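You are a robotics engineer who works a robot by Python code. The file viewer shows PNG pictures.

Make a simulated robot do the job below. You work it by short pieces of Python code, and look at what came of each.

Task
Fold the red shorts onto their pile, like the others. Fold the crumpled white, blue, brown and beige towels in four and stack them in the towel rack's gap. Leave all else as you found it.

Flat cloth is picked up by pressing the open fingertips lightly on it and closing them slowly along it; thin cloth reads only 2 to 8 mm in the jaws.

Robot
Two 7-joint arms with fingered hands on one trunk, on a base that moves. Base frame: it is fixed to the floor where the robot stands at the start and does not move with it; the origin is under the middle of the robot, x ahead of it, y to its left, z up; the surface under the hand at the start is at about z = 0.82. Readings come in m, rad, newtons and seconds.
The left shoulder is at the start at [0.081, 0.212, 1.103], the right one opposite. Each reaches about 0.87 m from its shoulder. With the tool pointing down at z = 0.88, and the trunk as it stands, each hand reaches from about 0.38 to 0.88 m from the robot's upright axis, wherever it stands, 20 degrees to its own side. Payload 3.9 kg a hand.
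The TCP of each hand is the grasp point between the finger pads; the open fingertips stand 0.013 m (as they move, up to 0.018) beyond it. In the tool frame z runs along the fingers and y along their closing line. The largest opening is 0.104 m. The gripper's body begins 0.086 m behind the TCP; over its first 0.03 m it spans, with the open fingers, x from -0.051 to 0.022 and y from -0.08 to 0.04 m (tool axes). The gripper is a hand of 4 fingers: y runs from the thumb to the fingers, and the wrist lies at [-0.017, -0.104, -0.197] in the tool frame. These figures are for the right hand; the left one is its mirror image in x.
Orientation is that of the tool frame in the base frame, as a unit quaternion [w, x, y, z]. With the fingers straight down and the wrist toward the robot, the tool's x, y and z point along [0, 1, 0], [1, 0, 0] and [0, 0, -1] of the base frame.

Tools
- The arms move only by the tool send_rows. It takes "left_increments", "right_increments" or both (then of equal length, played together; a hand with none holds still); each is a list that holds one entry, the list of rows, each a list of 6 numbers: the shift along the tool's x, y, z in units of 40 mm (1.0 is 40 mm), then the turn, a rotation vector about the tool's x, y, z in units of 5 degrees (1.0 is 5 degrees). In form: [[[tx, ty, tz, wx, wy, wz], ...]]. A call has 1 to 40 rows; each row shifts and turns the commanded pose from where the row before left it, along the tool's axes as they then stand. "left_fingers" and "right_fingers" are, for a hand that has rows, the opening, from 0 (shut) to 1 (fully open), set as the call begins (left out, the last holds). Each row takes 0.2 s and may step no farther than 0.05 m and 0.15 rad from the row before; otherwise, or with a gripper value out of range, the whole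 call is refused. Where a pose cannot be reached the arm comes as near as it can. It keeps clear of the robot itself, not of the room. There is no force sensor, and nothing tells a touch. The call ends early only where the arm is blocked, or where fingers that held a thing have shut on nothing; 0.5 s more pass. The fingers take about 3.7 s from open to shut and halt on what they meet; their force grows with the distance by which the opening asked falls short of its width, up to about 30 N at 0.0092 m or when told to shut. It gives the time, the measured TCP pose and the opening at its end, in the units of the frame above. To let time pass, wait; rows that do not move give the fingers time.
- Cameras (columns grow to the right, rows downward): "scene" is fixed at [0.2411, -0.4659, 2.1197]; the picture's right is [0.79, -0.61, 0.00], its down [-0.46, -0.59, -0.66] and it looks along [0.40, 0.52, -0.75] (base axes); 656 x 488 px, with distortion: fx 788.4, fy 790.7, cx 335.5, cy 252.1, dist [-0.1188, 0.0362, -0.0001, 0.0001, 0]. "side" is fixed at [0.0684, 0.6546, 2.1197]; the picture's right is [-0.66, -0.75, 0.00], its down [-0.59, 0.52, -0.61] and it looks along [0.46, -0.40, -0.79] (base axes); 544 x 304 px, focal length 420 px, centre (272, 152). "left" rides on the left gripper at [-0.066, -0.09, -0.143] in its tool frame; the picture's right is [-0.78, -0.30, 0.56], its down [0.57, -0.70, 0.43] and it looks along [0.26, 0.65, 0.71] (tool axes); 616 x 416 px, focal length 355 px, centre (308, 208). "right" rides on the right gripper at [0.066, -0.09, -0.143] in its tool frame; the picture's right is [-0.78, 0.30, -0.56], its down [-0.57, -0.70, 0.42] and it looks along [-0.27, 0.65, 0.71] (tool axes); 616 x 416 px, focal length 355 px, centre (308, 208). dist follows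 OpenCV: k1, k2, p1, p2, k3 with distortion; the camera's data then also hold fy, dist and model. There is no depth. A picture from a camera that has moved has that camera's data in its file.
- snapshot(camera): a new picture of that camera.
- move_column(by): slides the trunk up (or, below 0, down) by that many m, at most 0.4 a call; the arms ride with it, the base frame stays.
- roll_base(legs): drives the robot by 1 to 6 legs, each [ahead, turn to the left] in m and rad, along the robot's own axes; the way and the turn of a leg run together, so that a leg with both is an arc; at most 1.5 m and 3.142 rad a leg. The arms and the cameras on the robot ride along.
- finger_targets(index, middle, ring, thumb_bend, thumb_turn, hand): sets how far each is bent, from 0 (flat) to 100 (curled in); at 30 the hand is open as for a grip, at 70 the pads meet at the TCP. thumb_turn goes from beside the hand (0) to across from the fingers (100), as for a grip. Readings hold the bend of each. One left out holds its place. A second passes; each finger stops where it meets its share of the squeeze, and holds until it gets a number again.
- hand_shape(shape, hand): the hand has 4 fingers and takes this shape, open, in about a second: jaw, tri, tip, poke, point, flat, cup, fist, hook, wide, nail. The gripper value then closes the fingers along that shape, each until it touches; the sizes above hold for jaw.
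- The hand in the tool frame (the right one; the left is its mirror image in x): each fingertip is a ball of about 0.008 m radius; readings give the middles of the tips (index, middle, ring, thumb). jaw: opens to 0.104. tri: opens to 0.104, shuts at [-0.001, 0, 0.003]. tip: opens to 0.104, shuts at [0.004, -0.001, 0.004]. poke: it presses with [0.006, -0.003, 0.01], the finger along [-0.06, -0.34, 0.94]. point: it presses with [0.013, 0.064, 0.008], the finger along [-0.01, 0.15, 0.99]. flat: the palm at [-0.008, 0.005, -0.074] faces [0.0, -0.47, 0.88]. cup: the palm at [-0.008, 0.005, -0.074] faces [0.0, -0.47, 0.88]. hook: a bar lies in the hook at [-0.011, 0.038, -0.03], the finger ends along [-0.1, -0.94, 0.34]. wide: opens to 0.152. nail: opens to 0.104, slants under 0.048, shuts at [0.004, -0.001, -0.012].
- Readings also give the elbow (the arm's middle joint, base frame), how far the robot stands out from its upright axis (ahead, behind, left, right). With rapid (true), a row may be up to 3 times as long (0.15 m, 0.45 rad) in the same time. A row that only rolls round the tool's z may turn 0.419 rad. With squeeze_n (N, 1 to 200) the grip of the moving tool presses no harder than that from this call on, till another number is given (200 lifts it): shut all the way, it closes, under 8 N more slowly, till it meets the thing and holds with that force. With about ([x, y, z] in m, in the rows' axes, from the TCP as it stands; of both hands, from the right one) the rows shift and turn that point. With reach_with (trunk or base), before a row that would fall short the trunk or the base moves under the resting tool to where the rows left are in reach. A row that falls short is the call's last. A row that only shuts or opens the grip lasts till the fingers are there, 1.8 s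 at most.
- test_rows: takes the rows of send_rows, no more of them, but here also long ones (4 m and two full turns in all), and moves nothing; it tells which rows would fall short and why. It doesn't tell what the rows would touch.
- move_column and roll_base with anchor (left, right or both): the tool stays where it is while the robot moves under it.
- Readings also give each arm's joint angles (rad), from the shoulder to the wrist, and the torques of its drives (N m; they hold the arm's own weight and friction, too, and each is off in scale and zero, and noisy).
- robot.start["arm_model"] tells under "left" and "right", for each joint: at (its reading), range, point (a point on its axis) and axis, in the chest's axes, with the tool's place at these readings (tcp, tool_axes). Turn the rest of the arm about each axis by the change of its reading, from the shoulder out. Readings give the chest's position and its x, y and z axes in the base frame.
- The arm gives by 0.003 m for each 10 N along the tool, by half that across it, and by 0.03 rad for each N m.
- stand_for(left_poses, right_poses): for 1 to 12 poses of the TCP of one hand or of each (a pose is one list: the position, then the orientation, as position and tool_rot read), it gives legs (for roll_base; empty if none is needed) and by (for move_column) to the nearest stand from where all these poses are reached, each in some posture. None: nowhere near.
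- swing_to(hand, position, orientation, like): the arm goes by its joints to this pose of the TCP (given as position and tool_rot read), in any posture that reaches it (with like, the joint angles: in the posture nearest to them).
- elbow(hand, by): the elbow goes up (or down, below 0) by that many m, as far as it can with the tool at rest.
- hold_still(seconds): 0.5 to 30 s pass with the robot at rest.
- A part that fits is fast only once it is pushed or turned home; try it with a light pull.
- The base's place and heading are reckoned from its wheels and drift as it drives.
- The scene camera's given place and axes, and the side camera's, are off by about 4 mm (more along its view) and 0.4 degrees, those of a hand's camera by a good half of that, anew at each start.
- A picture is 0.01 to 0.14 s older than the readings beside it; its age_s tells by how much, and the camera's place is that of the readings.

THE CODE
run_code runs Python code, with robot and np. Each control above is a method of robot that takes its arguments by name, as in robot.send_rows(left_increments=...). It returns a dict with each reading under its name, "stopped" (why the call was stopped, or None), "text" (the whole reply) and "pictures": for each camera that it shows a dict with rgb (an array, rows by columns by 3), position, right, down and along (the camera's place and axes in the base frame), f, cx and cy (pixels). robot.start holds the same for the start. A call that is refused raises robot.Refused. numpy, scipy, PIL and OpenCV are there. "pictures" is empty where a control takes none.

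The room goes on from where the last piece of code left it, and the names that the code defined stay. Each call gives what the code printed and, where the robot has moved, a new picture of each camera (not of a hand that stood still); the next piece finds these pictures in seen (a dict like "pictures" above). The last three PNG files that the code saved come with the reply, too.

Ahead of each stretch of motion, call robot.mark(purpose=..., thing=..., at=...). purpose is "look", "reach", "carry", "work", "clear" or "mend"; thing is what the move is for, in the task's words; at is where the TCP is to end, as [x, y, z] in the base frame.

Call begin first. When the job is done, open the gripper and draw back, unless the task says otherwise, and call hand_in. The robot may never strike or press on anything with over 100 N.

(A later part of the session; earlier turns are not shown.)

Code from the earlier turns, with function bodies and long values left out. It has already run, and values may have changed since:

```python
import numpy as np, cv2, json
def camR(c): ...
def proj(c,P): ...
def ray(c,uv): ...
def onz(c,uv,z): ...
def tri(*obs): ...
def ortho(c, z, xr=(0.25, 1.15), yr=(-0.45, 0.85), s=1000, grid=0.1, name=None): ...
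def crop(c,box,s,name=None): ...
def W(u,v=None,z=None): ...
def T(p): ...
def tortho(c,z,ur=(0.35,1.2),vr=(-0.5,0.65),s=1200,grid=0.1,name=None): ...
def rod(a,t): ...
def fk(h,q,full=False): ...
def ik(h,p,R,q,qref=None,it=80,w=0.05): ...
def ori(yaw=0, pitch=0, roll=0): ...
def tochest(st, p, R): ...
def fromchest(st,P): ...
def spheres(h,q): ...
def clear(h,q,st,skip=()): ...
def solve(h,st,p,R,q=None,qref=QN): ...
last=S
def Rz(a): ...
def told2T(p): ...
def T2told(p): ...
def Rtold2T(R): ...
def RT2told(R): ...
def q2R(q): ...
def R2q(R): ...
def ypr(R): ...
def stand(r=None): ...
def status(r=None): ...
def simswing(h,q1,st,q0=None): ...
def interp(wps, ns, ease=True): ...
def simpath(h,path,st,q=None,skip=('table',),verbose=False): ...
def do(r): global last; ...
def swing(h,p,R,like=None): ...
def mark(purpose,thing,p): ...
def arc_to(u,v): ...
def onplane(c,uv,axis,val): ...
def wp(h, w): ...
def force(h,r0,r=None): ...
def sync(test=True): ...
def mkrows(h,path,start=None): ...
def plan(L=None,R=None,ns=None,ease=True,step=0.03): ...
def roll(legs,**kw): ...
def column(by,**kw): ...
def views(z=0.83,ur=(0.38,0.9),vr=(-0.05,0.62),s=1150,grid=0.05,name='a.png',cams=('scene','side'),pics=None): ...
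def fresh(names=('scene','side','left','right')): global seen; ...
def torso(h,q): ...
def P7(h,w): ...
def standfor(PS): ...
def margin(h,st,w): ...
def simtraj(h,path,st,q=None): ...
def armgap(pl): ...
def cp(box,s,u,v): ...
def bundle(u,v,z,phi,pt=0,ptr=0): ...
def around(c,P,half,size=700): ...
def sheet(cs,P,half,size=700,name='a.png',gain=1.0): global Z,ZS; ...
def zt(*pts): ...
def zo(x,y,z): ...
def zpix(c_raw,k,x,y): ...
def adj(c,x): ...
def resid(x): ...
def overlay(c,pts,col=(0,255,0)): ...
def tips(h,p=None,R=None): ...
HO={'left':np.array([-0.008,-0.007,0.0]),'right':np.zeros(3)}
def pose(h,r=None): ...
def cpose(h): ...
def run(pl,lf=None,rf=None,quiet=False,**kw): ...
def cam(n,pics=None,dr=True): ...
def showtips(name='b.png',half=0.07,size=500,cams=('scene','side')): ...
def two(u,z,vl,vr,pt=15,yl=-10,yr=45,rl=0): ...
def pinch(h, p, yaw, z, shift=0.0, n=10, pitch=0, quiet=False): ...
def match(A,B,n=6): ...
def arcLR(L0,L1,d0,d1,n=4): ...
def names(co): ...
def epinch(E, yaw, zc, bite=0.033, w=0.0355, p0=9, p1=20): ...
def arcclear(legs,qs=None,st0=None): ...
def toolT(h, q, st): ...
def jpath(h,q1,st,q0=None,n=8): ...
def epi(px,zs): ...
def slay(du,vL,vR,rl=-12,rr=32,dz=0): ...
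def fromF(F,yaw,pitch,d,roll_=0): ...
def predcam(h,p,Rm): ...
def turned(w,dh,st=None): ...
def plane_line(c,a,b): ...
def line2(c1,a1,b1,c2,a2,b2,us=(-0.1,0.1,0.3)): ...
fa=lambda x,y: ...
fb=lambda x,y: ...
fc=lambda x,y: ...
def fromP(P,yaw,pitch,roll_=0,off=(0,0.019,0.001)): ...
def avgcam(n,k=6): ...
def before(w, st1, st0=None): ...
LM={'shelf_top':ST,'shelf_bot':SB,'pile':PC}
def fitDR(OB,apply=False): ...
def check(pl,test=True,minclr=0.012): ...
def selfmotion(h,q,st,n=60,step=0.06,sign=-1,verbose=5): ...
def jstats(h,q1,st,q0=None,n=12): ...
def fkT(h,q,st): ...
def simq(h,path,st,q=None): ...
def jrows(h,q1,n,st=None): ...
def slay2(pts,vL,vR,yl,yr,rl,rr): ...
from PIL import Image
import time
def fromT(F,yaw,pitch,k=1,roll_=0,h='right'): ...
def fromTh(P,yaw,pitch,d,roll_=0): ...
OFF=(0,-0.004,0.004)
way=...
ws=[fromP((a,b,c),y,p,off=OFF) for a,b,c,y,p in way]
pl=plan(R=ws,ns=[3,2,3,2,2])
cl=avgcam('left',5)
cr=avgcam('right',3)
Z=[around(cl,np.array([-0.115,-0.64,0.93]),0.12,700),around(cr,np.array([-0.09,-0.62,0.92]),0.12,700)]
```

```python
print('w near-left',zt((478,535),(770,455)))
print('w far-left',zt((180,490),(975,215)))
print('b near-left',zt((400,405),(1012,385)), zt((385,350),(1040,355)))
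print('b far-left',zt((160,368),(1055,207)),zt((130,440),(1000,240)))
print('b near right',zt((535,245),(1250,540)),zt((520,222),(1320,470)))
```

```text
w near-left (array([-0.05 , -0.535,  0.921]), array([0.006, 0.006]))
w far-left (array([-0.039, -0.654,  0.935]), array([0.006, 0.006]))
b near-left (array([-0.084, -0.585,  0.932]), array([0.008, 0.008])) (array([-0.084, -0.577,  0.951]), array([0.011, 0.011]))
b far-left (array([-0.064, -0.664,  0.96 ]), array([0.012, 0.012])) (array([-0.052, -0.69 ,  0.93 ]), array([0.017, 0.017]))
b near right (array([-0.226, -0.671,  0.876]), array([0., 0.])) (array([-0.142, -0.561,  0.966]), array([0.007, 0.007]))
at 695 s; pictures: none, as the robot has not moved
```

```python
for nm,uv in [('w near-left',(770,455)),('w near edge',(890,547)),('w far-left',(975,213)),('w left mid',(885,300)),('b near-left',(1012,385)),('b near-left bottom',(1065,405)),('b left',(978,290)),('b far top',(1055,207)),('b near right',(1250,540)),('b upper right',(1320,470))]:
    print(nm,[zo(*uv,zz).round(3)[:2].tolist() for zz in (0.89,0.90,0.915,0.93,0.945)])
HO0=HO['left'].copy(); print(HO)
for off in [(-0.008,0.007,0),(0,0,0),(0,0.01,0),(-0.008,0.007,-0.005)]:
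    Zs=[dict(Z[0]),Z[1]]; Zs[0]['position']=Z[0]['position']-HO0+np.array(off)
    print(off,tri((Zs[0],(478,535)),(Zs[1],(70,455))),tri((Zs[0],(400,405)),(Zs[1],(312,385))))
ov=overlay(Z[0],tips('right')); Image.fromarray(ov['rgb']).save('a.png')
```

```text
w near-left [[-0.046, -0.556], [-0.048, -0.547], [-0.051, -0.533], [-0.054, -0.519], [-0.056, -0.505]]
w near edge [[-0.082, -0.553], [-0.08, -0.544], [-0.079, -0.531], [-0.077, -0.517], [-0.075, -0.504]]
w far-left [[-0.021, -0.757], [-0.025, -0.731], [-0.031, -0.692], [-0.037, -0.653], [-0.042, -0.615]]
w left mid [[-0.032, -0.634], [-0.035, -0.618], [-0.04, -0.594], [-0.044, -0.571], [-0.048, -0.547]]
b near-left [[-0.088, -0.637], [-0.087, -0.621], [-0.084, -0.597], [-0.082, -0.573], [-0.079, -0.549]]
b near-left bottom [[-0.112, -0.648], [-0.108, -0.631], [-0.102, -0.606], [-0.097, -0.58], [-0.092, -0.555]]
b left [[-0.054, -0.683], [-0.055, -0.663], [-0.057, -0.634], [-0.058, -0.604], [-0.06, -0.574]]
b far top [[-0.051, -0.87], [-0.052, -0.835], [-0.054, -0.782], [-0.056, -0.729], [-0.058, -0.676]]
b near right [[-0.21, -0.648], [-0.198, -0.631], [-0.181, -0.606], [-0.163, -0.58], [-0.145, -0.555]]
b upper right [[-0.29, -0.763], [-0.272, -0.737], [-0.244, -0.697], [-0.217, -0.658], [-0.189, -0.618]]
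{'left': array([-0.008, -0.007,  0.   ]), 'right': array([0., 0., 0.])}
(-0.008, 0.007, 0) (array([-0.052, -0.528,  0.922]), array([0.001, 0.001])) (array([-0.082, -0.569,  0.938]), array([0.004, 0.004]))
(0, 0, 0) (array([-0.049, -0.541,  0.913]), array([0.004, 0.004])) (array([-0.084, -0.591,  0.925]), array([0.005, 0.005]))
(0, 0.01, 0) (array([-0.05 , -0.536,  0.913]), array([0.001, 0.001])) (array([-0.083, -0.58 ,  0.929]), array([0.003, 0.003]))
(-0.008, 0.007, -0.005) (array([-0.051, -0.53 ,  0.918]), array([0.001, 0.001])) (array([-0.081, -0.569,  0.935]), array([0.002, 0.002]))
at 695 s; pictures: a.png
```

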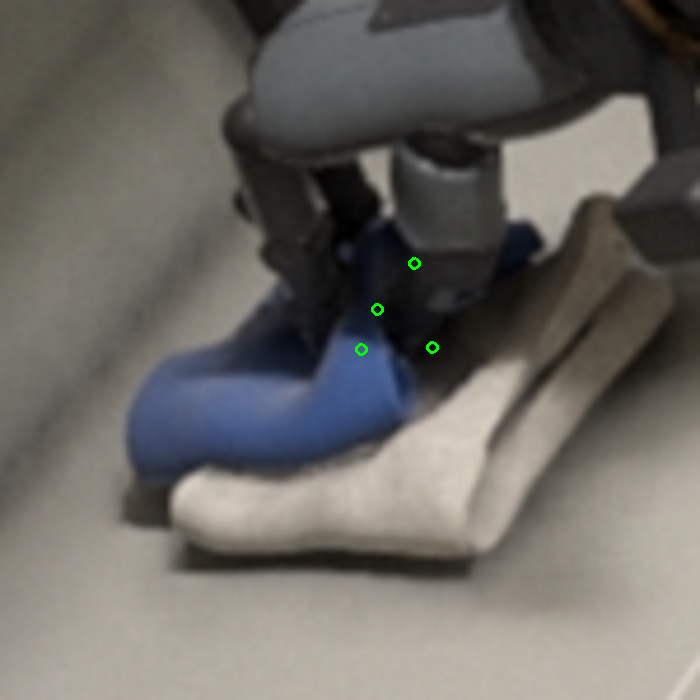

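```python
way=[(-0.108,-0.635,0.975,-82,44),(-0.106,-0.662,1.012,-83,53),(-0.102,-0.662,1.040,-84,57),(-0.098,-0.644,1.034,-84,57),(-0.097,-0.640,1.016,-84,56)]
ws=[fromP((a,b,c),y,p,off=OFF) for a,b,c,y,p in way]
pl=plan(R=ws,ns=[3,3,2,2,2])
if check(pl):
    mark('mend','blue towel',(-0.097,-0.572,0.948))
    r=run(pl)
time.sleep(2); fresh()
HO['left']=np.array([-0.004,0.008,-0.002])
Z=[around(avgcam('left',4),np.array([-0.105,-0.62,0.95]),0.12,700),around(avgcam('right',3),np.array([-0.09,-0.66,0.96]),0.12,700)]
Image.fromarray(np.hstack([z['rgb'] for z in Z])).save('a.png')
```

```text
right 12 rows; max step 0.017 0.056 [ 1.11  0.93 -1.61  1.25 -0.64 -0.9   2.41] err 0.0002 clr 0.046 ('post2', 12, 5)
arm gap 0.229 9 [20, 21]
every row is in reach
t 698.5 stopped None
  right [-0.097 -0.639  1.022] err [ 0.1 -0.4  0.5] ypr [-84.2  55.7   0.2] w 0.0 bend [70, 68, 71, 67] q [ 1.1  0.9 -1.6  1.3 -0.6 -0.9  2.4] clr 0.067 post2
at 699 s; pictures: scene, right, side, a.png
```

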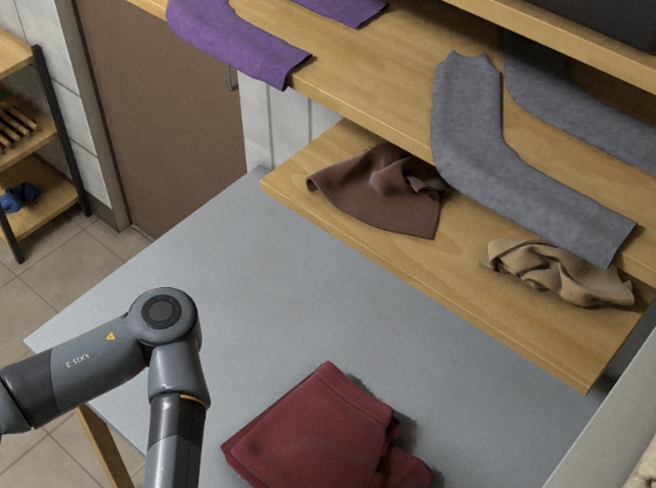

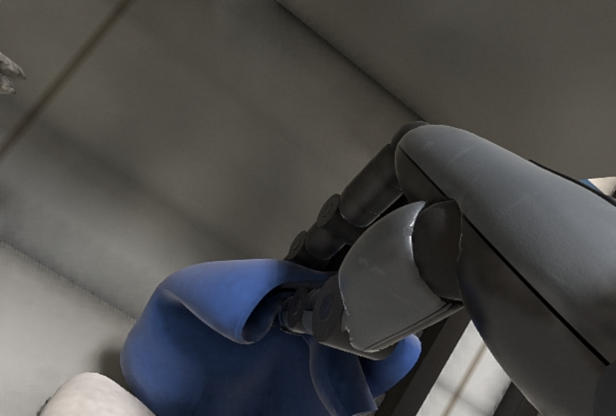

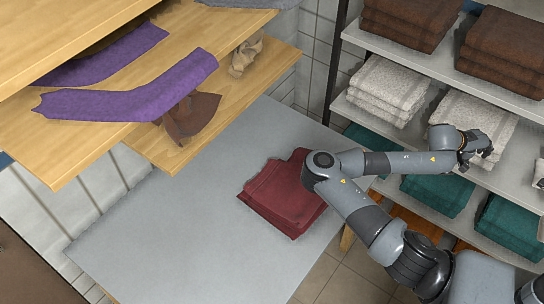

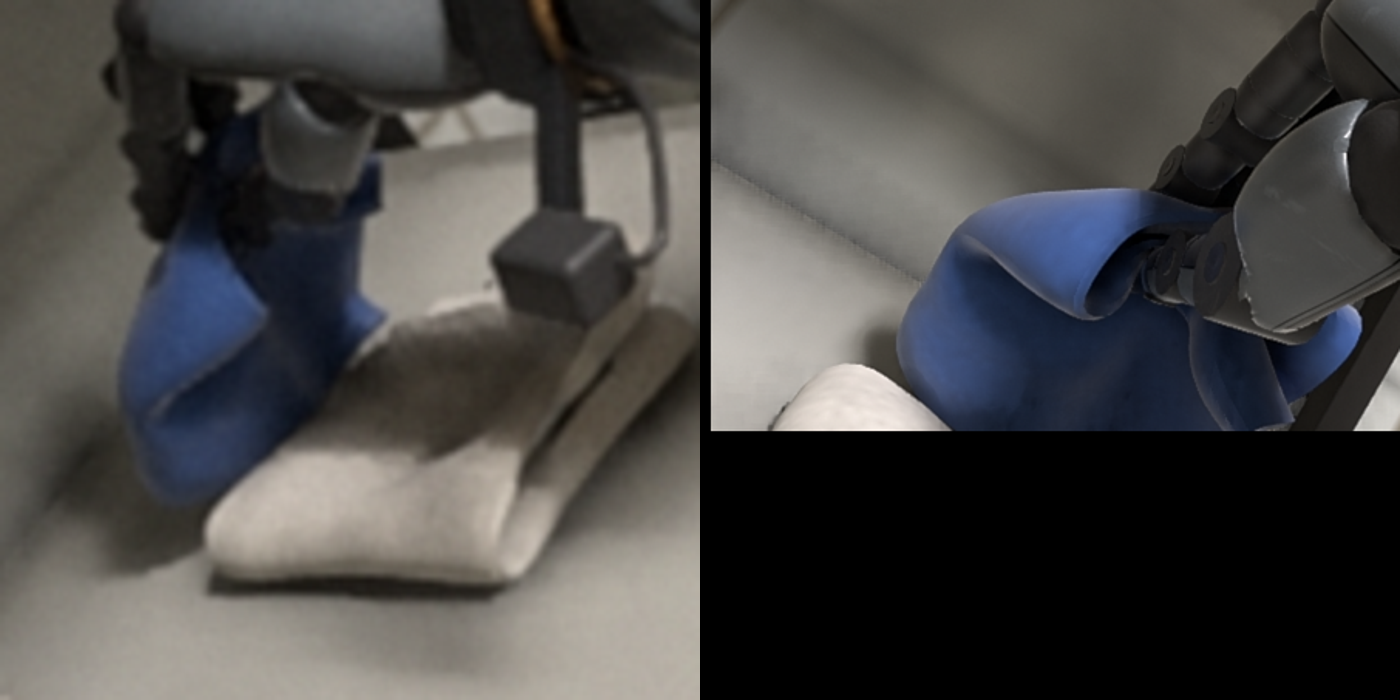

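```python
status(); fresh()
Z=[around(avgcam('left',5),np.array([-0.105,-0.62,0.95]),0.12,700),around(avgcam('right',3),np.array([-0.09,-0.66,0.96]),0.12,700)]; ZS=700
Image.fromarray(np.hstack([overlay(Z[0],tips('right'))['rgb'],Z[1]['rgb']])).save('a.png')
for nm,uv in [('w near-left',(515,575)),('w far-left',(210,525)),('w far top',(300,430)),('w far right',(400,325)),('w near-right',(695,335))]:
    print(nm,[onz(Z[0],uv,zz).round(3)[:2].tolist() for zz in (0.90,0.91,0.92,0.93)])
for nm,uv,us in [('b bottom-left',(185,502),(-0.05,-0.06,-0.07)),('b bottom right',(385,318),(-0.15,-0.17,-0.19))]:
    print(nm,[onplane(Z[0],uv,0,u).round(3).tolist() for u in us])
print(zt((265,318),(1085,317)), zt((150,412),(965,240)), zt((215,520),(835,367)))
match([(122,380),(130,440),(160,498)],[(950,250),(905,310),(898,350),(915,395)],3)
```

```text
t 698.5 stopped None stand [ -0.051   0.188 -76.871   1.246] out [0.82, 0.24, 0.54, 0.47]
  left [ 0.16  -0.336  1.108] ypr [-120.2   19.6   -0.1] w 0.0382 bend [56.0, 56.0, 56.0, 55.0, 100.0] q [ 1.    1.4  -1.02  2.26  1.03 -0.58  0.62] clr (np.float64(0.087), 'rack2', 19)
  right [-0.097 -0.639  1.022] ypr [-84.2  55.7   0.2] w 0.0 bend [70.0, 68.0, 71.0, 67.0, 100.0] q [ 1.1   0.93 -1.6   1.25 -0.64 -0.9   2.4 ] clr (np.float64(0.067), 'post2', 12)
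w near-left [[-0.058, -0.545], [-0.051, -0.534], [-0.043, -0.522], [-0.036, -0.511]]
w far-left [[-0.062, -0.707], [-0.054, -0.69], [-0.047, -0.674], [-0.039, -0.657]]
w far top [[-0.114, -0.699], [-0.105, -0.682], [-0.096, -0.666], [-0.087, -0.65]]
w far right [[-0.173, -0.689], [-0.162, -0.673], [-0.151, -0.657], [-0.14, -0.641]]
w near-right [[-0.162, -0.545], [-0.152, -0.534], [-0.141, -0.522], [-0.13, -0.511]]
b bottom-left [[-0.05, -0.685, 0.928], [-0.06, -0.708, 0.915], [-0.07, -0.73, 0.902]]
b bottom right [[-0.15, -0.661, 0.925], [-0.17, -0.691, 0.907], [-0.19, -0.721, 0.889]]
(array([-0.084, -0.619,  0.987]), array([0., 0.])) (array([-0.046, -0.65 ,  0.98 ]), array([0.001, 0.001])) (array([-0.037, -0.644,  0.934]), array([0.002, 0.002]))
[122. 380.] [950. 250.] (array([-0.046, -0.657,  0.983]), array([0.011, 0.011]))
[126. 410.] [950. 250.] (array([-0.045, -0.665,  0.976]), array([0.006, 0.006]))
[130. 440.] [950. 250.] (array([-0.043, -0.672,  0.969]), array([0.001, 0.001]))
[130. 440.] [950. 250.] (array([-0.043, -0.672,  0.969]), array([0.001, 0.001]))
[145. 469.] [929. 278.] (array([-0.042, -0.676,  0.955]), array([0., 0.]))
[160. 498.] [905. 310.] (array([-0.042, -0.681,  0.94 ]), array([0., 0.]))
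at 699 s; pictures: a.png
```

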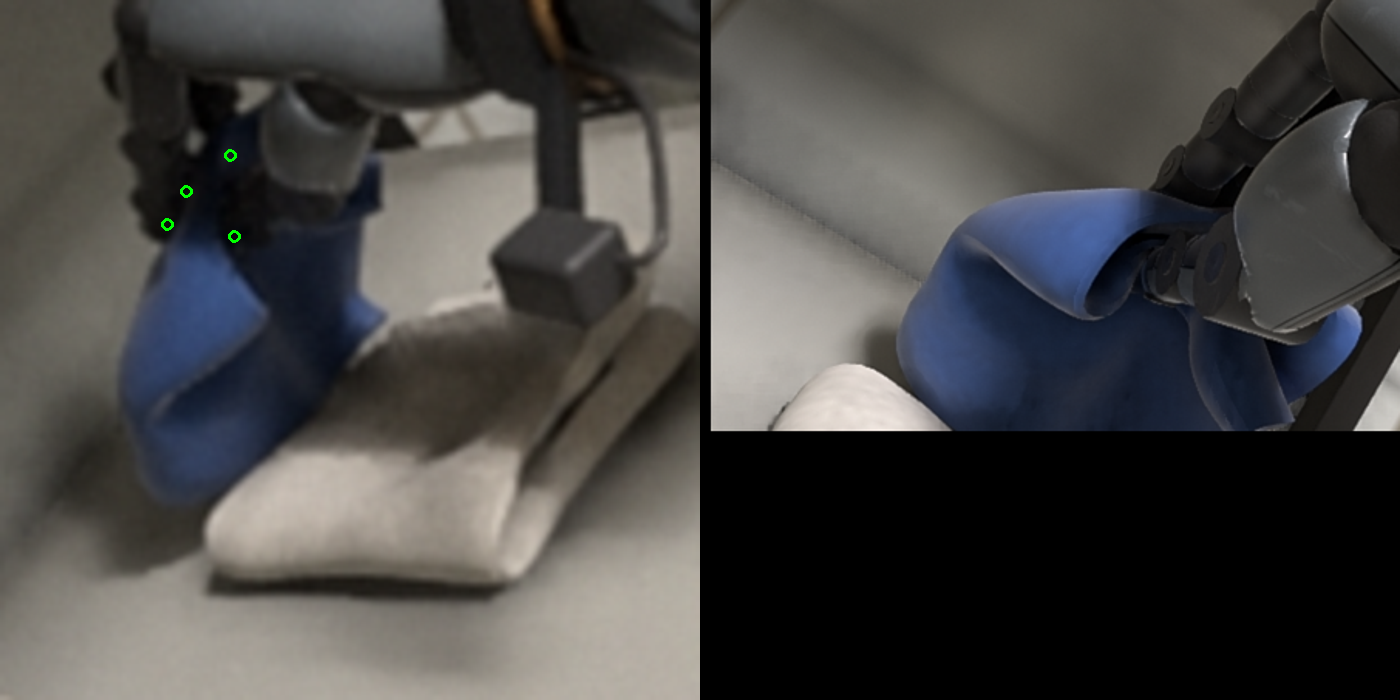

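```python
way=[(-0.097,-0.640,1.036,-84,57),(-0.096,-0.618,1.038,-84,56),(-0.096,-0.610,1.018,-84,54),(-0.096,-0.602,0.995,-83,50),(-0.096,-0.584,0.972,-83,45),(-0.096,-0.568,0.956,-82,40),(-0.096,-0.558,0.946,-82,36)]
ws=[fromP((a,b,c),y,p,off=OFF) for a,b,c,y,p in way]
pl=plan(R=ws,ns=[2,2,2,2,2,2,2])
if check(pl):
    mark('carry','blue towel',ws[-1][:3])
    r=run(pl)
time.sleep(2); fresh()
Z=[around(avgcam('left',4),np.array([-0.10,-0.59,0.93]),0.12,700),around(avgcam('right',3),np.array([-0.08,-0.58,0.93]),0.12,700)]
Image.fromarray(np.hstack([z['rgb'] for z in Z])).save('a.png'); print(tips('right').round(3))
```

```text
right 14 rows; max step 0.015 0.046 [ 1.08  1.06 -1.65  1.59 -0.31 -0.86  2.15] err 0.0002 clr 0.067 ('post2', 12, 0)
arm gap 0.213 3 [20, 21]
every row is in reach
t 702.0 stopped None
  right [-0.096 -0.559  0.953] err [ 0.1 -0.2  1.1] ypr [-81.9  35.9   0. ] w 0.0 bend [70, 70, 71, 67] q [ 1.1  1.1 -1.6  1.6 -0.3 -0.9  2.1] clr 0.069 rack1
[[-0.088 -0.564  0.951]
 [-0.105 -0.569  0.952]
 [-0.126 -0.566  0.953]
 [-0.102 -0.548  0.94 ]]
at 706 s; pictures: scene, right, side, a.png
```

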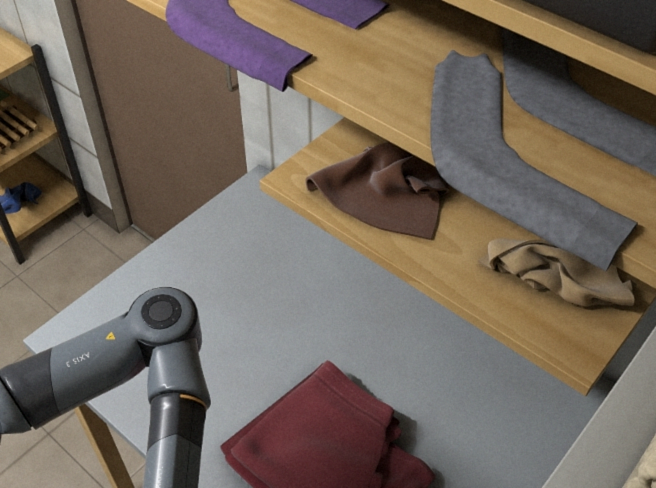

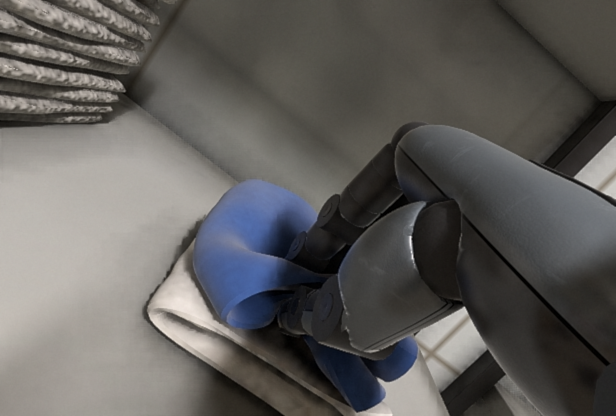

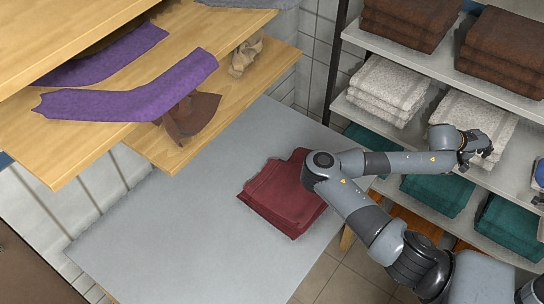

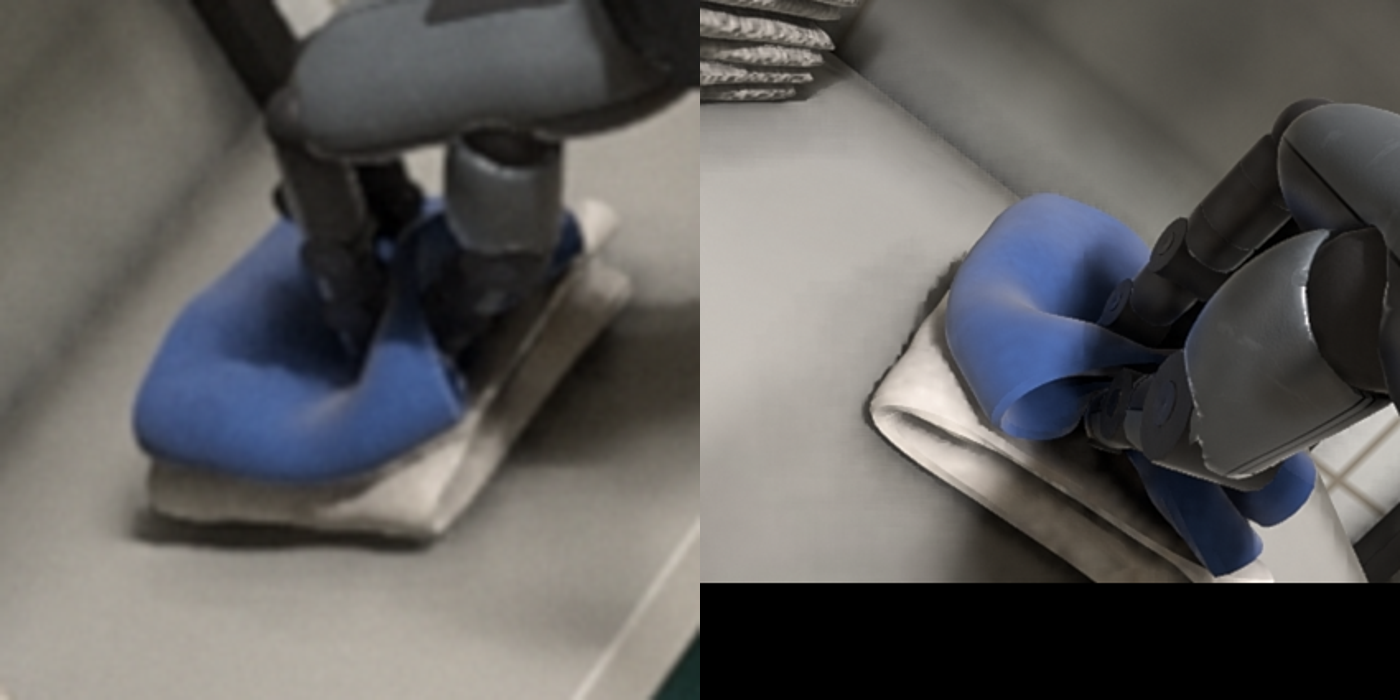

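```python
p0=cpose('right')[0]
ws=[(p0[0],p0[1]+0.002,p0[2]+0.003,-82,35,0),(p0[0]-0.002,p0[1]+0.012,p0[2]+0.010,-82,33,0),(p0[0]-0.004,p0[1]+0.026,p0[2]+0.019,-82,30,0),(-0.11,-0.49,1.01,-83,24,0),(-0.125,-0.45,1.05,-85,18,0)]
pl=plan(R=ws,ns=[2,4,4,3,3])
if check(pl):
    mark('clear','blue towel',ws[-1][:3])
    r=run(pl,rf=0.55)
time.sleep(2); fresh()
Z=[around(avgcam('left',4),np.array([-0.10,-0.59,0.92]),0.12,700),around(avgcam('right',3),np.array([-0.10,-0.59,0.92]),0.12,700)]
Image.fromarray(np.hstack([z['rgb'] for z in Z])).save('a.png')
```

```text
right 16 rows; max step 0.023 0.043 [ 1.33  1.45 -1.64  2.23  0.37 -1.03  1.75] err 0.0002 clr 0.046 ('rack2', 18, 15)
arm gap 0.179 13 [20, 21]
every row is in reach
t 713.2 stopped None
  right [-0.126 -0.45   1.05 ] err [-0.9 -0.2  0.3] ypr [-84.6  17.9  -0.1] w 0.0573 bend [48, 48, 48, 48] q [ 1.3  1.5 -1.7  2.2  0.4 -1.   1.7] clr 0.045 rack2
at 713 s; pictures: scene, right, side, a.png
```

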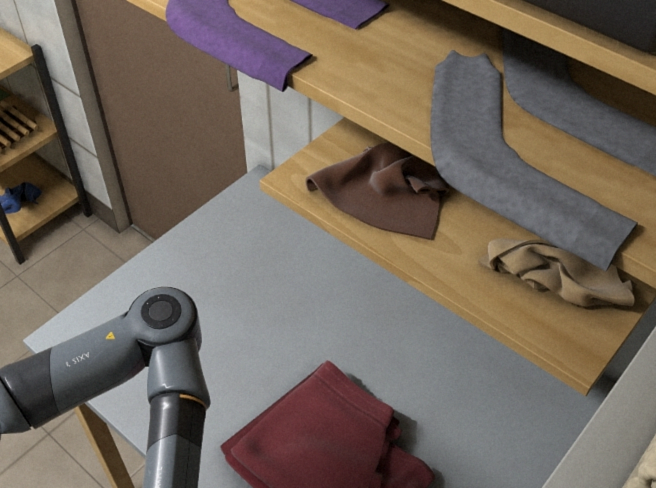

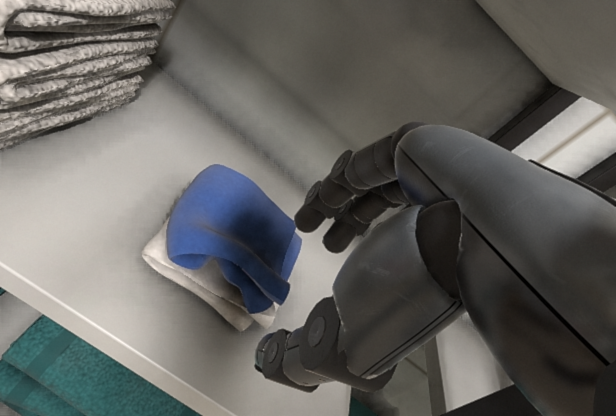

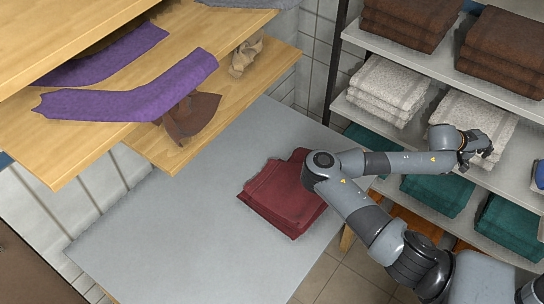

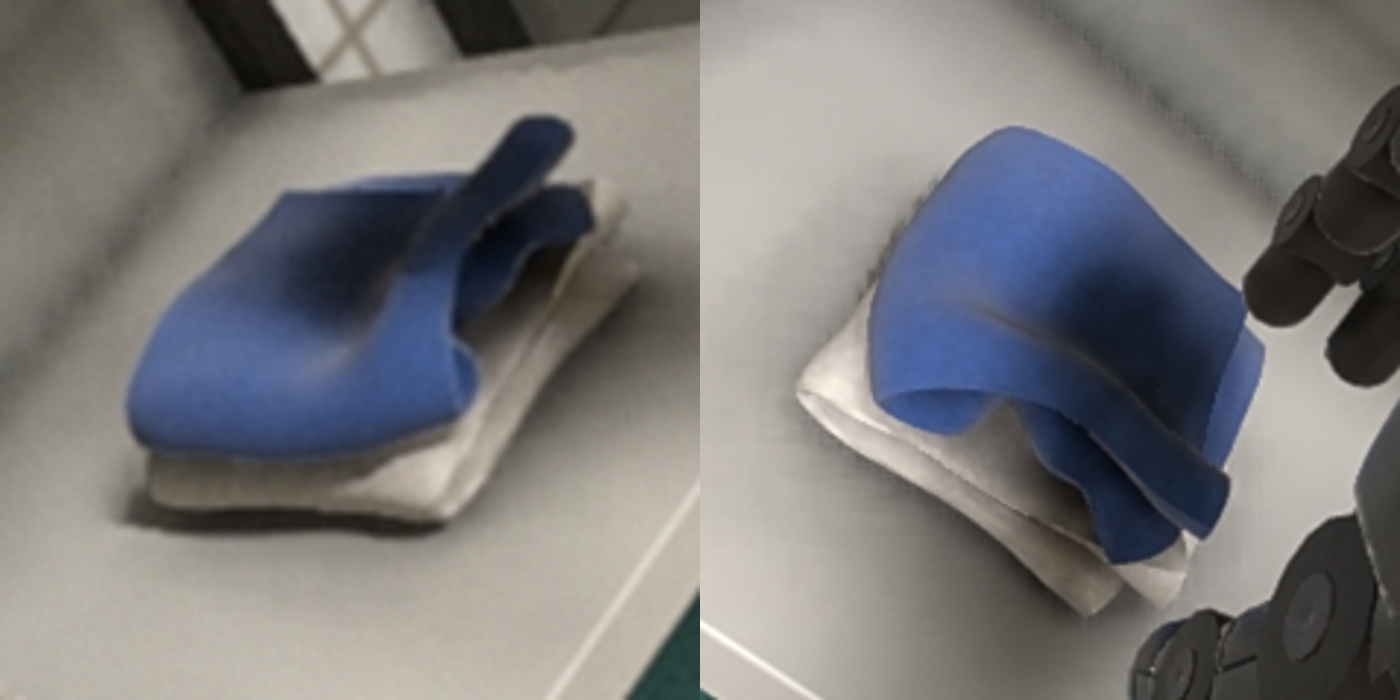

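```python
print('upper near right top',zt((545,116),(1228,478)),zt((572,140),(1210,535)))
print('lower near right',zt((592,222),(1118,562)))
print('far right upper',zt((285,192),(1245,315)))
print('near-left',zt((455,415),(882,402)))
print('w near-left',zt((445,515),(798,385)),'w near right',zt((638,268),(1090,612)),zt((620,200),(1165,605)))
match([(450,340),(458,260),(500,215)],[(920,392),(1000,396),(1080,425),(1160,505)],3)
cr=avgcam('right',6); z=around(cr,np.array([-0.10,-0.56,0.93]),0.075,900); z['rgb']=(255*(z['rgb']/255.)**0.6).astype(np.uint8); Image.fromarray(z['rgb']).save('b.png')
```

```text
upper near right top (array([-0.153, -0.525,  0.972]), array([0.005, 0.005])) (array([-0.162, -0.527,  0.953]), array([0.002, 0.002]))
lower near right (array([-0.147, -0.519,  0.933]), array([0.001, 0.001]))
far right upper (array([-0.148, -0.637,  0.952]), array([0.002, 0.002]))
near-left (array([-0.067, -0.517,  0.932]), array([0.001, 0.001]))
w near-left (array([-0.046, -0.521,  0.911]), array([0.003, 0.003])) w near right (array([-0.153, -0.52 ,  0.907]), array([0.001, 0.001])) (array([-0.17 , -0.528,  0.921]), array([0., 0.]))
[450. 340.] [940. 393.] (array([-0.077, -0.513,  0.953]), array([0., 0.]))
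[454. 300.] [977. 395.] (array([-0.085, -0.512,  0.961]), array([0., 0.]))
[458. 260.] [1073.  423.] (array([-0.112, -0.535,  0.951]), array([0., 0.]))
[458. 260.] [1073.  423.] (array([-0.112, -0.535,  0.951]), array([0., 0.]))
[479. 238.] [980. 395.] (array([-0.084, -0.489,  0.985]), array([0., 0.]))
[500. 215.] [1123.  468.] (array([-0.131, -0.532,  0.952]), array([0., 0.]))
at 713 s; pictures: b.png
```

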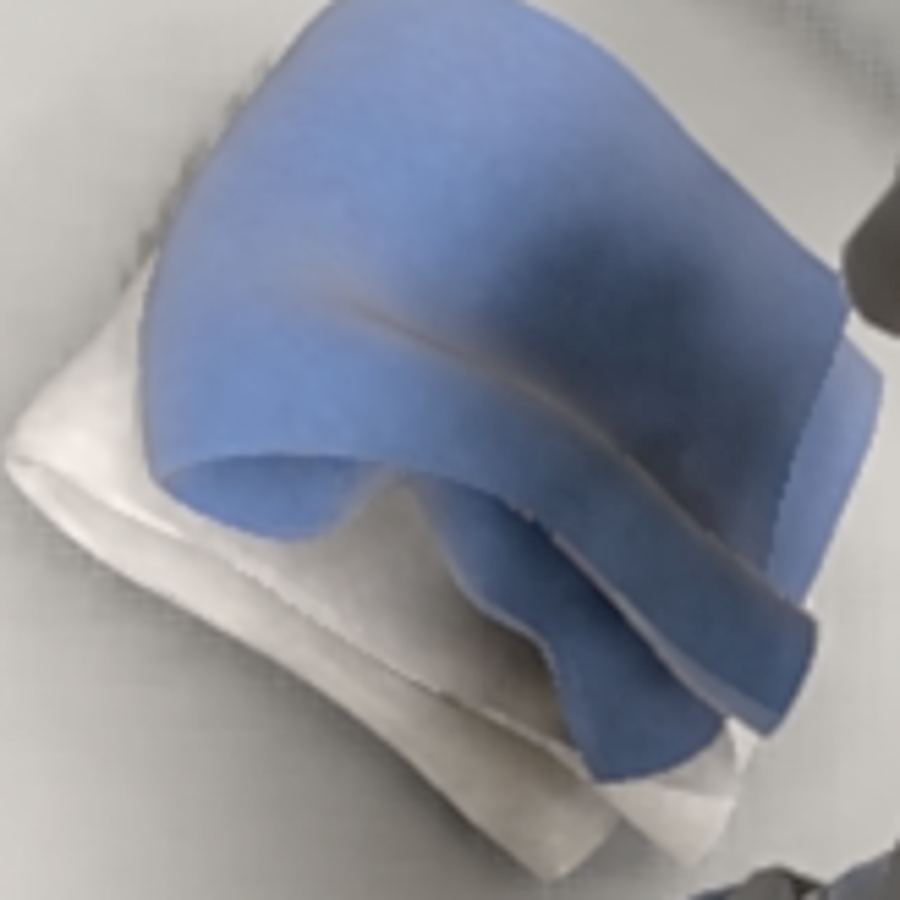

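```python
STK={'near':-0.52,'far':-0.65,'left':-0.04,'right':-0.165,'top':0.955}
cs=[avgcam('scene',12),avgcam('side',12)]
sheet(cs,np.array([0.96,0.06,1.175]),0.17,750,'a.png',gain=1.5)
ims=[ortho(c,1.163,(0.80,1.13),(-0.15,0.28),1700,0.05) for c in cs]
Image.fromarray(np.clip(np.hstack(ims)*1.4,0,255).astype(np.uint8)).save('b.png')
```

```text
at 713 s; pictures: a.png, b.png
```

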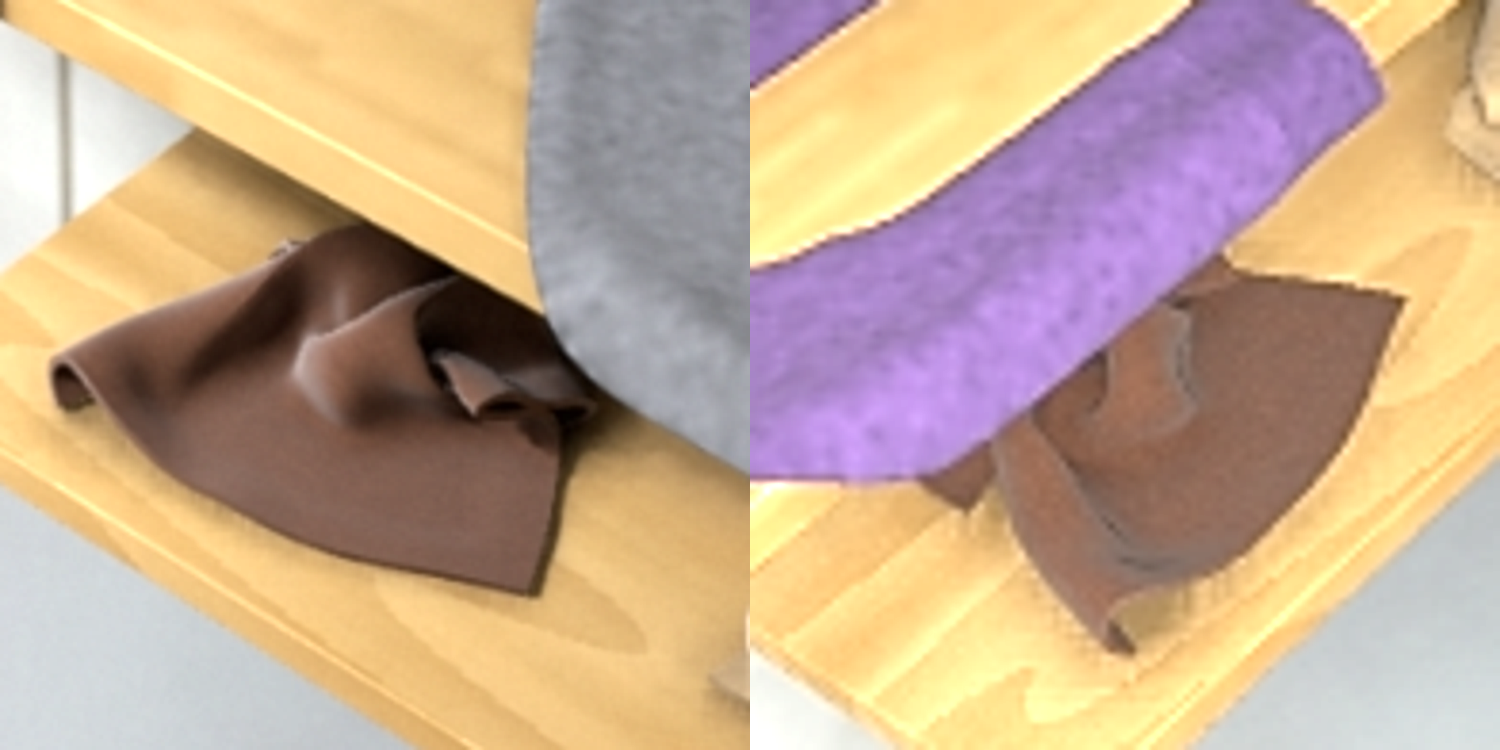

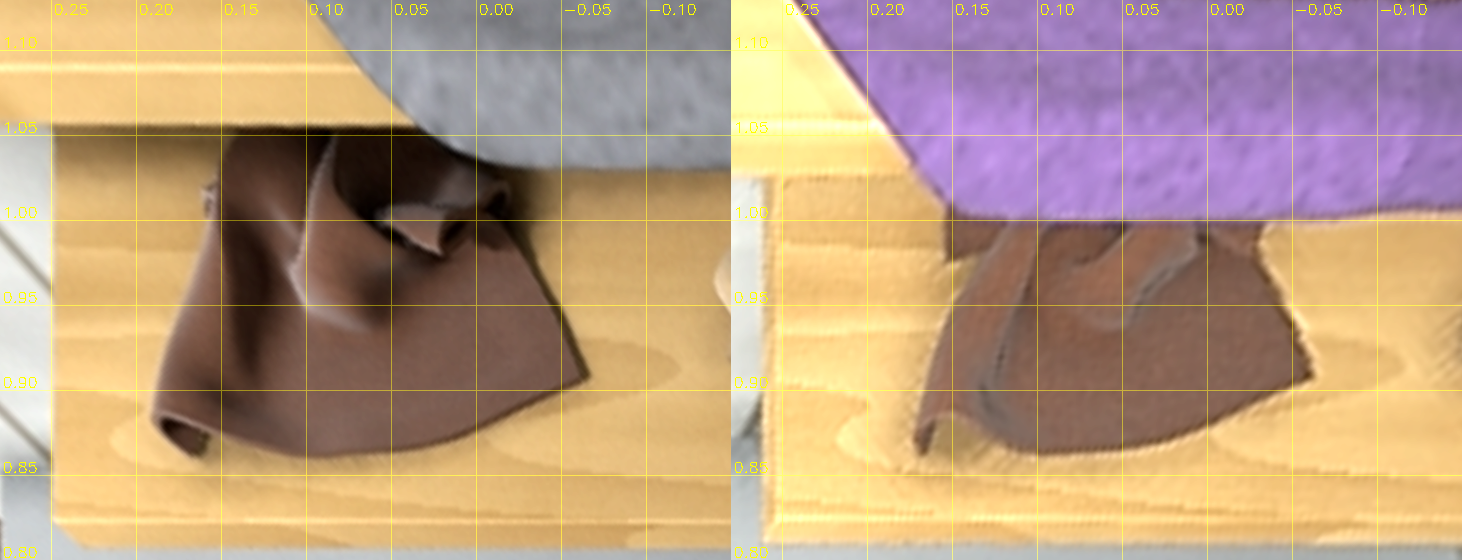

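```python
print('arch top',zt((62,362),(1122,597)))
print('corner L',zt((68,408),(1133,652)))
print('corner R',zt((530,593),(1404,298)))
print('front edge'); match([(52,385),(58,362),(75,364),(100,400),(135,440),(170,470),(260,522),(340,555),(440,577),(530,593)],[(1133,652),(1112,625),(1122,597),(1160,588),(1220,570),(1290,505),(1345,440),(1380,370),(1404,298)],2)
print('ridge'); match([(75,350),(150,312),(230,285),(300,245)],[(1110,590),(1070,520),(1030,450),(1005,425)],2)
print('3rd corner',zt((285,243),(965,512)))
```

```text
arch top (array([0.863, 0.164, 1.194]), array([0.002, 0.002]))
corner L (array([0.865, 0.165, 1.16 ]), array([0., 0.]))
corner R (array([ 0.909, -0.063,  1.162]), array([0., 0.]))
front edge
[ 52. 385.] [1212.  572.] (array([0.83 , 0.142, 1.214]), array([0., 0.]))
[ 58. 362.] [1152.  590.] (array([0.852, 0.158, 1.203]), array([0., 0.]))
[ 58. 362.] [1152.  590.] (array([0.852, 0.158, 1.203]), array([0., 0.]))
[ 75. 364.] [1119.  605.] (array([0.869, 0.163, 1.186]), array([0., 0.]))
[ 75. 364.] [1119.  605.] (array([0.869, 0.163, 1.186]), array([0., 0.]))
[100. 400.] [1172.  584.] (array([0.86 , 0.141, 1.184]), array([0., 0.]))
[100. 400.] [1172.  584.] (array([0.86 , 0.141, 1.184]), array([0., 0.]))
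[135. 440.] [1270.  524.] (array([0.838, 0.101, 1.201]), array([0., 0.]))
[135. 440.] [1270.  524.] (array([0.838, 0.101, 1.201]), array([0., 0.]))
[170. 470.] [1128.  645.] (array([0.906, 0.138, 1.106]), array([0., 0.]))
[170. 470.] [1128.  645.] (array([0.906, 0.138, 1.106]), array([0., 0.]))
[260. 522.] [1200.  576.] (array([0.911, 0.087, 1.102]), array([0., 0.]))
[260. 522.] [1200.  576.] (array([0.911, 0.087, 1.102]), array([0., 0.]))
[340. 555.] [1113.  623.] (array([0.982, 0.091, 1.019]), array([0., 0.]))
[340. 555.] [1113.  623.] (array([0.982, 0.091, 1.019]), array([0., 0.]))
[440. 577.] [1384.  358.] (array([ 0.891, -0.028,  1.162]), array([0., 0.]))
[440. 577.] [1384.  358.] (array([ 0.891, -0.028,  1.162]), array([0., 0.]))
[530. 593.] [1403.  301.] (array([ 0.91 , -0.062,  1.161]), array([0., 0.]))
ridge
[ 75. 350.] [1110.  590.] (array([0.871, 0.164, 1.194]), array([0.001, 0.001]))
[150. 312.] [1073.  526.] (array([0.905, 0.15 , 1.2  ]), array([0., 0.]))
[150. 312.] [1073.  526.] (array([0.905, 0.15 , 1.2  ]), array([0., 0.]))
[230. 285.] [1037.  462.] (array([0.942, 0.134, 1.201]), array([0., 0.]))
[230. 285.] [1037.  462.] (array([0.942, 0.134, 1.201]), array([0., 0.]))
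[300. 245.] [1005.  425.] (array([0.976, 0.124, 1.201]), array([0.006, 0.006]))
3rd corner (array([0.992, 0.15 , 1.168]), array([0.015, 0.015]))
at 713 s; pictures: none, as the robot has not moved
```

```python
st=stand()
dL=0.062; dR=0.075
gL=fromTh((0.884,0.152,1.174),-10,45,dL); gR=fromF((0.9225,-0.028,1.170),25,42,dR)
eL=(0.80,0.17,1.21,-5,45,0); eR=fromF((0.832,-0.035,1.170),8,55,dR)
print(np.round(gL,3),np.round(gR,3),np.round(eR,3))
wr=(-0.17,-0.355,1.09,-85,30,0)
plr=plan(R=[wr],ns=[5]); qr=simpath('right',plr['right'],st)[0]; ql=np.array(last['left_joint angles'])
for fwd,hd in [(0.12,2),(0.16,2),(0.20,2),(0.16,-5)]:
    legs=[(0,np.radians(hd-st[2])),(fwd,0)]
    res,s1=arcclear(legs,{'left':ql,'right':qr}); print(fwd,hd,res,s1)
    for h,q,ws in (('left',ql,[(0.80,0.165,1.21,-10,45,0),gL,eL]),('right',qr,[(0.82,-0.05,1.23,20,42,0),gR,eR])):
        p0=fkT(h,q,s1)
        path=interp([p0]+[wp(h,w) for w in ws],[10,4,4],False)
        q1,e,w=simpath(h,path[:14],s1,q,skip=('table','low')); q2,e2,w2=simpath(h,path[14:],s1,q1,skip=('table','low'))
        print('  ',h,p0[0].round(3),q1.round(2),e,w,q2.round(2),e2)
print([ (j['range']) for j in robot.start['arm_model']['left']['joints']] if 'joints' in robot.start['arm_model']['left'] else robot.start['arm_model']['left'])
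```

```text
[  0.904   0.148   1.197 -10.     45.      0.   ] [ 0.895 -0.041  1.148 25.    42.     0.   ] [ 0.807 -0.038  1.142  8.    55.     0.   ]
0.12 2 {'left': (0.105, 'rack2', 19, -73), 'right': (0.035, 'rack2', 19, -57)} [0.069 0.192 2.    1.248]
   left [0.632 0.3   1.111] [ 1.33  0.33 -1.08  0.99 -0.03 -0.67  1.36] 0.0001 (np.float64(0.136), 'sock', 15, 12) [ 1.17  0.53 -1.03  1.59 -0.07 -1.1   1.34] 0.0
   right [ 0.614 -0.098  1.093] [ 1.09  1.09 -1.17  1.14 -0.15  0.14  1.66] 0.0001 (np.float64(0.117), 'sock', 15, 10) [ 0.47  1.01 -0.56  1.69 -0.54 -0.42  1.63] 0.0002
0.16 2 {'left': (0.105, 'rack2', 19, -73), 'right': (0.035, 'rack2', 19, -57)} [0.109 0.193 2.    1.248]
   left [0.672 0.301 1.111] [ 1.27  0.42 -1.08  1.24 -0.04 -0.81  1.37] 0.0 (np.float64(0.136), 'sock', 15, 12) [ 1.14  0.58 -1.05  1.75 -0.08 -1.21  1.36] 0.0
   right [ 0.654 -0.097  1.093] [ 0.98  1.21 -1.07  1.34 -0.32  0.09  1.82] 0.0001 (np.float64(0.118), 'sock', 15, 10) [ 0.43  1.2  -0.63  1.84 -0.62 -0.51  1.85] 0.0001
0.2 2 {'left': (0.086, 'low', 19, 2), 'right': (0.035, 'rack2', 19, -57)} [0.149 0.195 2.    1.248]
   left [0.712 0.303 1.111] [ 1.22  0.5  -1.09  1.45 -0.05 -0.94  1.38] 0.0 (np.float64(0.136), 'sock', 15, 12) [ 1.12  0.61 -1.07  1.9  -0.09 -1.32  1.38] 0.0002
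   right [ 0.694 -0.095  1.093] [ 0.85  1.32 -0.96  1.5  -0.54  0.06  2.03] 0.0001 (np.float64(0.12), 'sock', 15, 9) [ 0.44  1.43 -0.76  1.98 -0.7  -0.61  2.1 ] 0.0001
0.16 -5 {'left': (0.095, 'low', 19, -5), 'right': (0.035, 'rack2', 19, -59)} [ 0.109  0.174 -5.     1.248]
   left [0.681 0.213 1.111] [ 1.15  0.66 -1.02  1.45 -0.03 -0.87  1.36] 0.0 (np.float64(0.136), 'sock', 15, 12) [ 1.03  0.8  -0.98  1.91 -0.07 -1.25  1.37] 0.0002
   right [ 0.615 -0.181  1.093] [ 1.17  1.01 -1.25  1.27 -0.12  0.04  1.65] 0.0001 (np.float64(0.113), 'rack2', 5, 0) [ 0.62  0.98 -0.77  1.76 -0.55 -0.52  1.68] 0.0002
{'at': [2.58221, 1.53449, -1.70013, 1.45368, 1.89211, -1.71356, 0.44541], 'range': [[-1.15192, 2.96706], [-0.40143, 2.56563], [-2.56563, 2.56563], [0.03491, 2.51327], [-2.86234, 2.86234], [-2.00713, 2.00713], [-3.00197, 3.00197]], 'point': [[0.0698, 0.1535, 0.0001], [0.0807, 0.2117, 0.0364], [0.0959, 0.2828, 0.0837], [0.1494, 0.4329, 0.2121], [0.2203, 0.4123, 0.2977], [0.3857, 0.3687, 0.4658], [0.4191, 0.3687, 0.4221]], 'axis': [[0.0001, -0.9553, -0.2956], [-0.8476, -0.1569, 0.5068], [-0.1751, -0.8191, -0.5463], [0.776, 0.2267, -0.5886], [-0.6223, 0.4277, -0.6556], [-0.3429, -0.9018, -0.2629], [-0.608, -0.0002, 0.7939]], 'slides': [False, False, False, False, False, False, False], 'tcp': [0.4916, 0.352, 0.2701], 'tool_axes': [[0.001, 1.0, 0.001], [1.0, -0.001, 0.0078], [0.0078, 0.001, -1.0]]}
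at 713 s; pictures: none, as the robot has not moved
```

```python
wr=(-0.15,-0.335,1.075,-83,34,0)
plr=plan(R=[wr],ns=[5]); qr=simpath('right',plr['right'],st)[0]
legs=[(0,np.radians(2-st[2])),(0.13,0)]
res,s1=arcclear(legs,{'left':ql,'right':qr}); print(res,s1)
if check(plr) and res['right'][0]>0.04:
    mark('reach','brown towel',(0.895,-0.041,1.148))
    r=run(plr); r=roll(legs)
    HO['left']=HO0.copy()
    fresh()
    ims=[overlay(cam(n),list(LM.values())+[(0.909,-0.063,1.162),(0.865,0.165,1.16)])['rgb'] for n in ('left','right')]
    Image.fromarray(np.hstack(ims)).resize((1848,624),Image.LANCZOS).save('a.png'); print(LM)
```

```text
{'left': (0.105, 'rack2', 19, -73), 'right': (0.07, 'rack2', 19, -57)} [0.079 0.192 2.    1.248]
right 5 rows; max step 0.031 0.072 [ 1.15  1.76 -1.78  2.48 -0.3  -1.2   2.02] err 0.0927 clr 0.058 ('rack2', 19, 0)
arm gap 0.19 0 [20, 21]
right hand would fall short: row 5 (row 5: joint 4 at its end (1 is at the shoulder); short by 0.006 m and 0.017 rad; another posture of the arm reaches the last pose; with reach_with the robot looks for a place from which the rows are in reach)
at 713 s; pictures: scene, side
```

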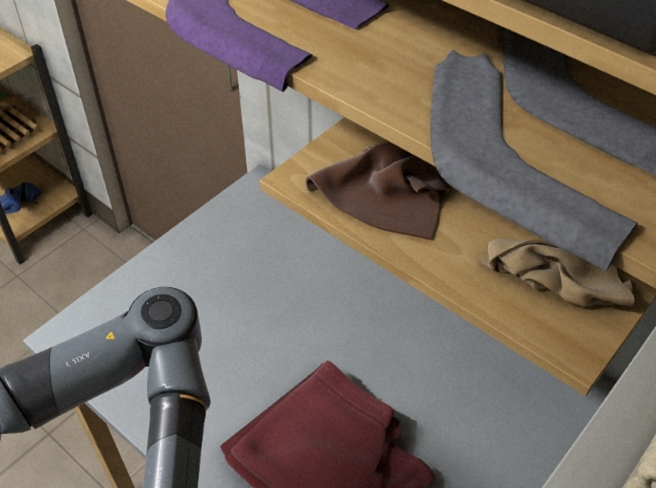

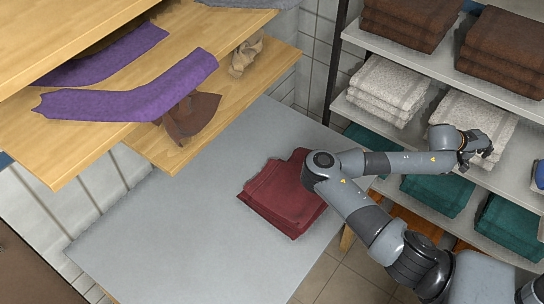

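```python
for wr in [(-0.16,-0.365,1.05,-85,34,0),(-0.16,-0.375,1.06,-83,42,0),(-0.19,-0.365,1.05,-88,34,0),(-0.15,-0.38,1.06,-80,45,0),(-0.2,-0.364,1.03,-90,30,0)]:
    plr=plan(R=[wr],ns=[5]); qr,e,w=simpath('right',plr['right'],st)
    res,s1=arcclear(legs,{'left':ql,'right':qr}); print(wr,qr.round(2),e,res['right'])
```

```text
(-0.16, -0.365, 1.05, -85, 34, 0) [ 1.1   1.66 -1.75  2.48 -0.31 -1.19  2.06] 0.0091 (0.095, 'rack2', 5, -18)
(-0.16, -0.375, 1.06, -83, 42, 0) [ 1.05  1.65 -1.75  2.44 -0.51 -1.2   2.15] 0.0 (0.092, 'rack2', 5, -18)
(-0.19, -0.365, 1.05, -88, 34, 0) [ 1.08  1.75 -1.76  2.48 -0.33 -1.17  2.1 ] 0.0167 (0.092, 'rack2', 19, -61)
(-0.15, -0.38, 1.06, -80, 45, 0) [ 1.04  1.63 -1.74  2.39 -0.6  -1.17  2.19] 0.0 (0.09, 'rack2', 5, -22)
(-0.2, -0.364, 1.03, -90, 30, 0) [ 1.08  1.74 -1.77  2.48 -0.26 -1.16  2.09] 0.0075 (0.101, 'rack2', 5, -18)
at 713 s; pictures: none, as the robot has not moved
```

```python
wr=(-0.15,-0.38,1.065,-80,44,0)
plr=plan(R=[wr],ns=[4])
if check(plr):
    mark('reach','brown towel',(0.895,-0.041,1.148))
    r=run(plr); r=roll(legs)
    HO['left']=HO0.copy()
    fresh()
    print(LM)
    ims=[overlay(cam(n),list(LM.values())+[(0.909,-0.063,1.162),(0.865,0.165,1.16)])['rgb'] for n in ('left','right')]
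    Image.fromarray(np.hstack(ims)).resize((1848,624),Image.LANCZOS).save('a.png')
    showtips()
```

```text
right 4 rows; max step 0.024 0.144 [ 1.05  1.65 -1.74  2.41 -0.57 -1.16  2.17] err 0.0001 clr 0.059 ('rack2', 19, 0)
arm gap 0.195 0 [20, 21]
every row is in reach
t 714.6 stopped None
  right [-0.151 -0.381  1.065] err [-0.6 -0.5  0.4] ypr [-79.8  44.   -0.2] w 0.0573 bend [48, 48, 48, 48] q [ 1.   1.6 -1.7  2.4 -0.6 -1.1  2.2] clr 0.108 rack2
t 719.3 stopped None stand [ 0.076  0.188 -0.248  1.248] out [0.62, 0.24, 0.54, 0.58]
  left [0.639 0.282 1.11 ] ypr [-43.6  19.8   0.2] w 0.0382 bend [56.0, 56.0, 56.0, 55.0, 100.0] q [ 0.99  1.4  -1.02  2.26  1.03 -0.58  0.62] clr (np.float64(0.136), 'low', 19)
  right [ 0.606 -0.041  1.067] ypr [-3.1 44.  -0.2] w 0.0573 bend [48.0, 48.0, 48.0, 48.0, 99.0] q [ 1.02  1.65 -1.7   2.41 -0.56 -1.15  2.16] clr (np.float64(0.115), 'rack2', 5)
{'shelf_top': array([0.826, 0.25 , 1.159]), 'shelf_bot': array([0.826, 0.252, 1.138]), 'pile': array([0.781, 0.058, 0.827])}
at 719 s; pictures: scene, right, left, side, a.png, b.png
```

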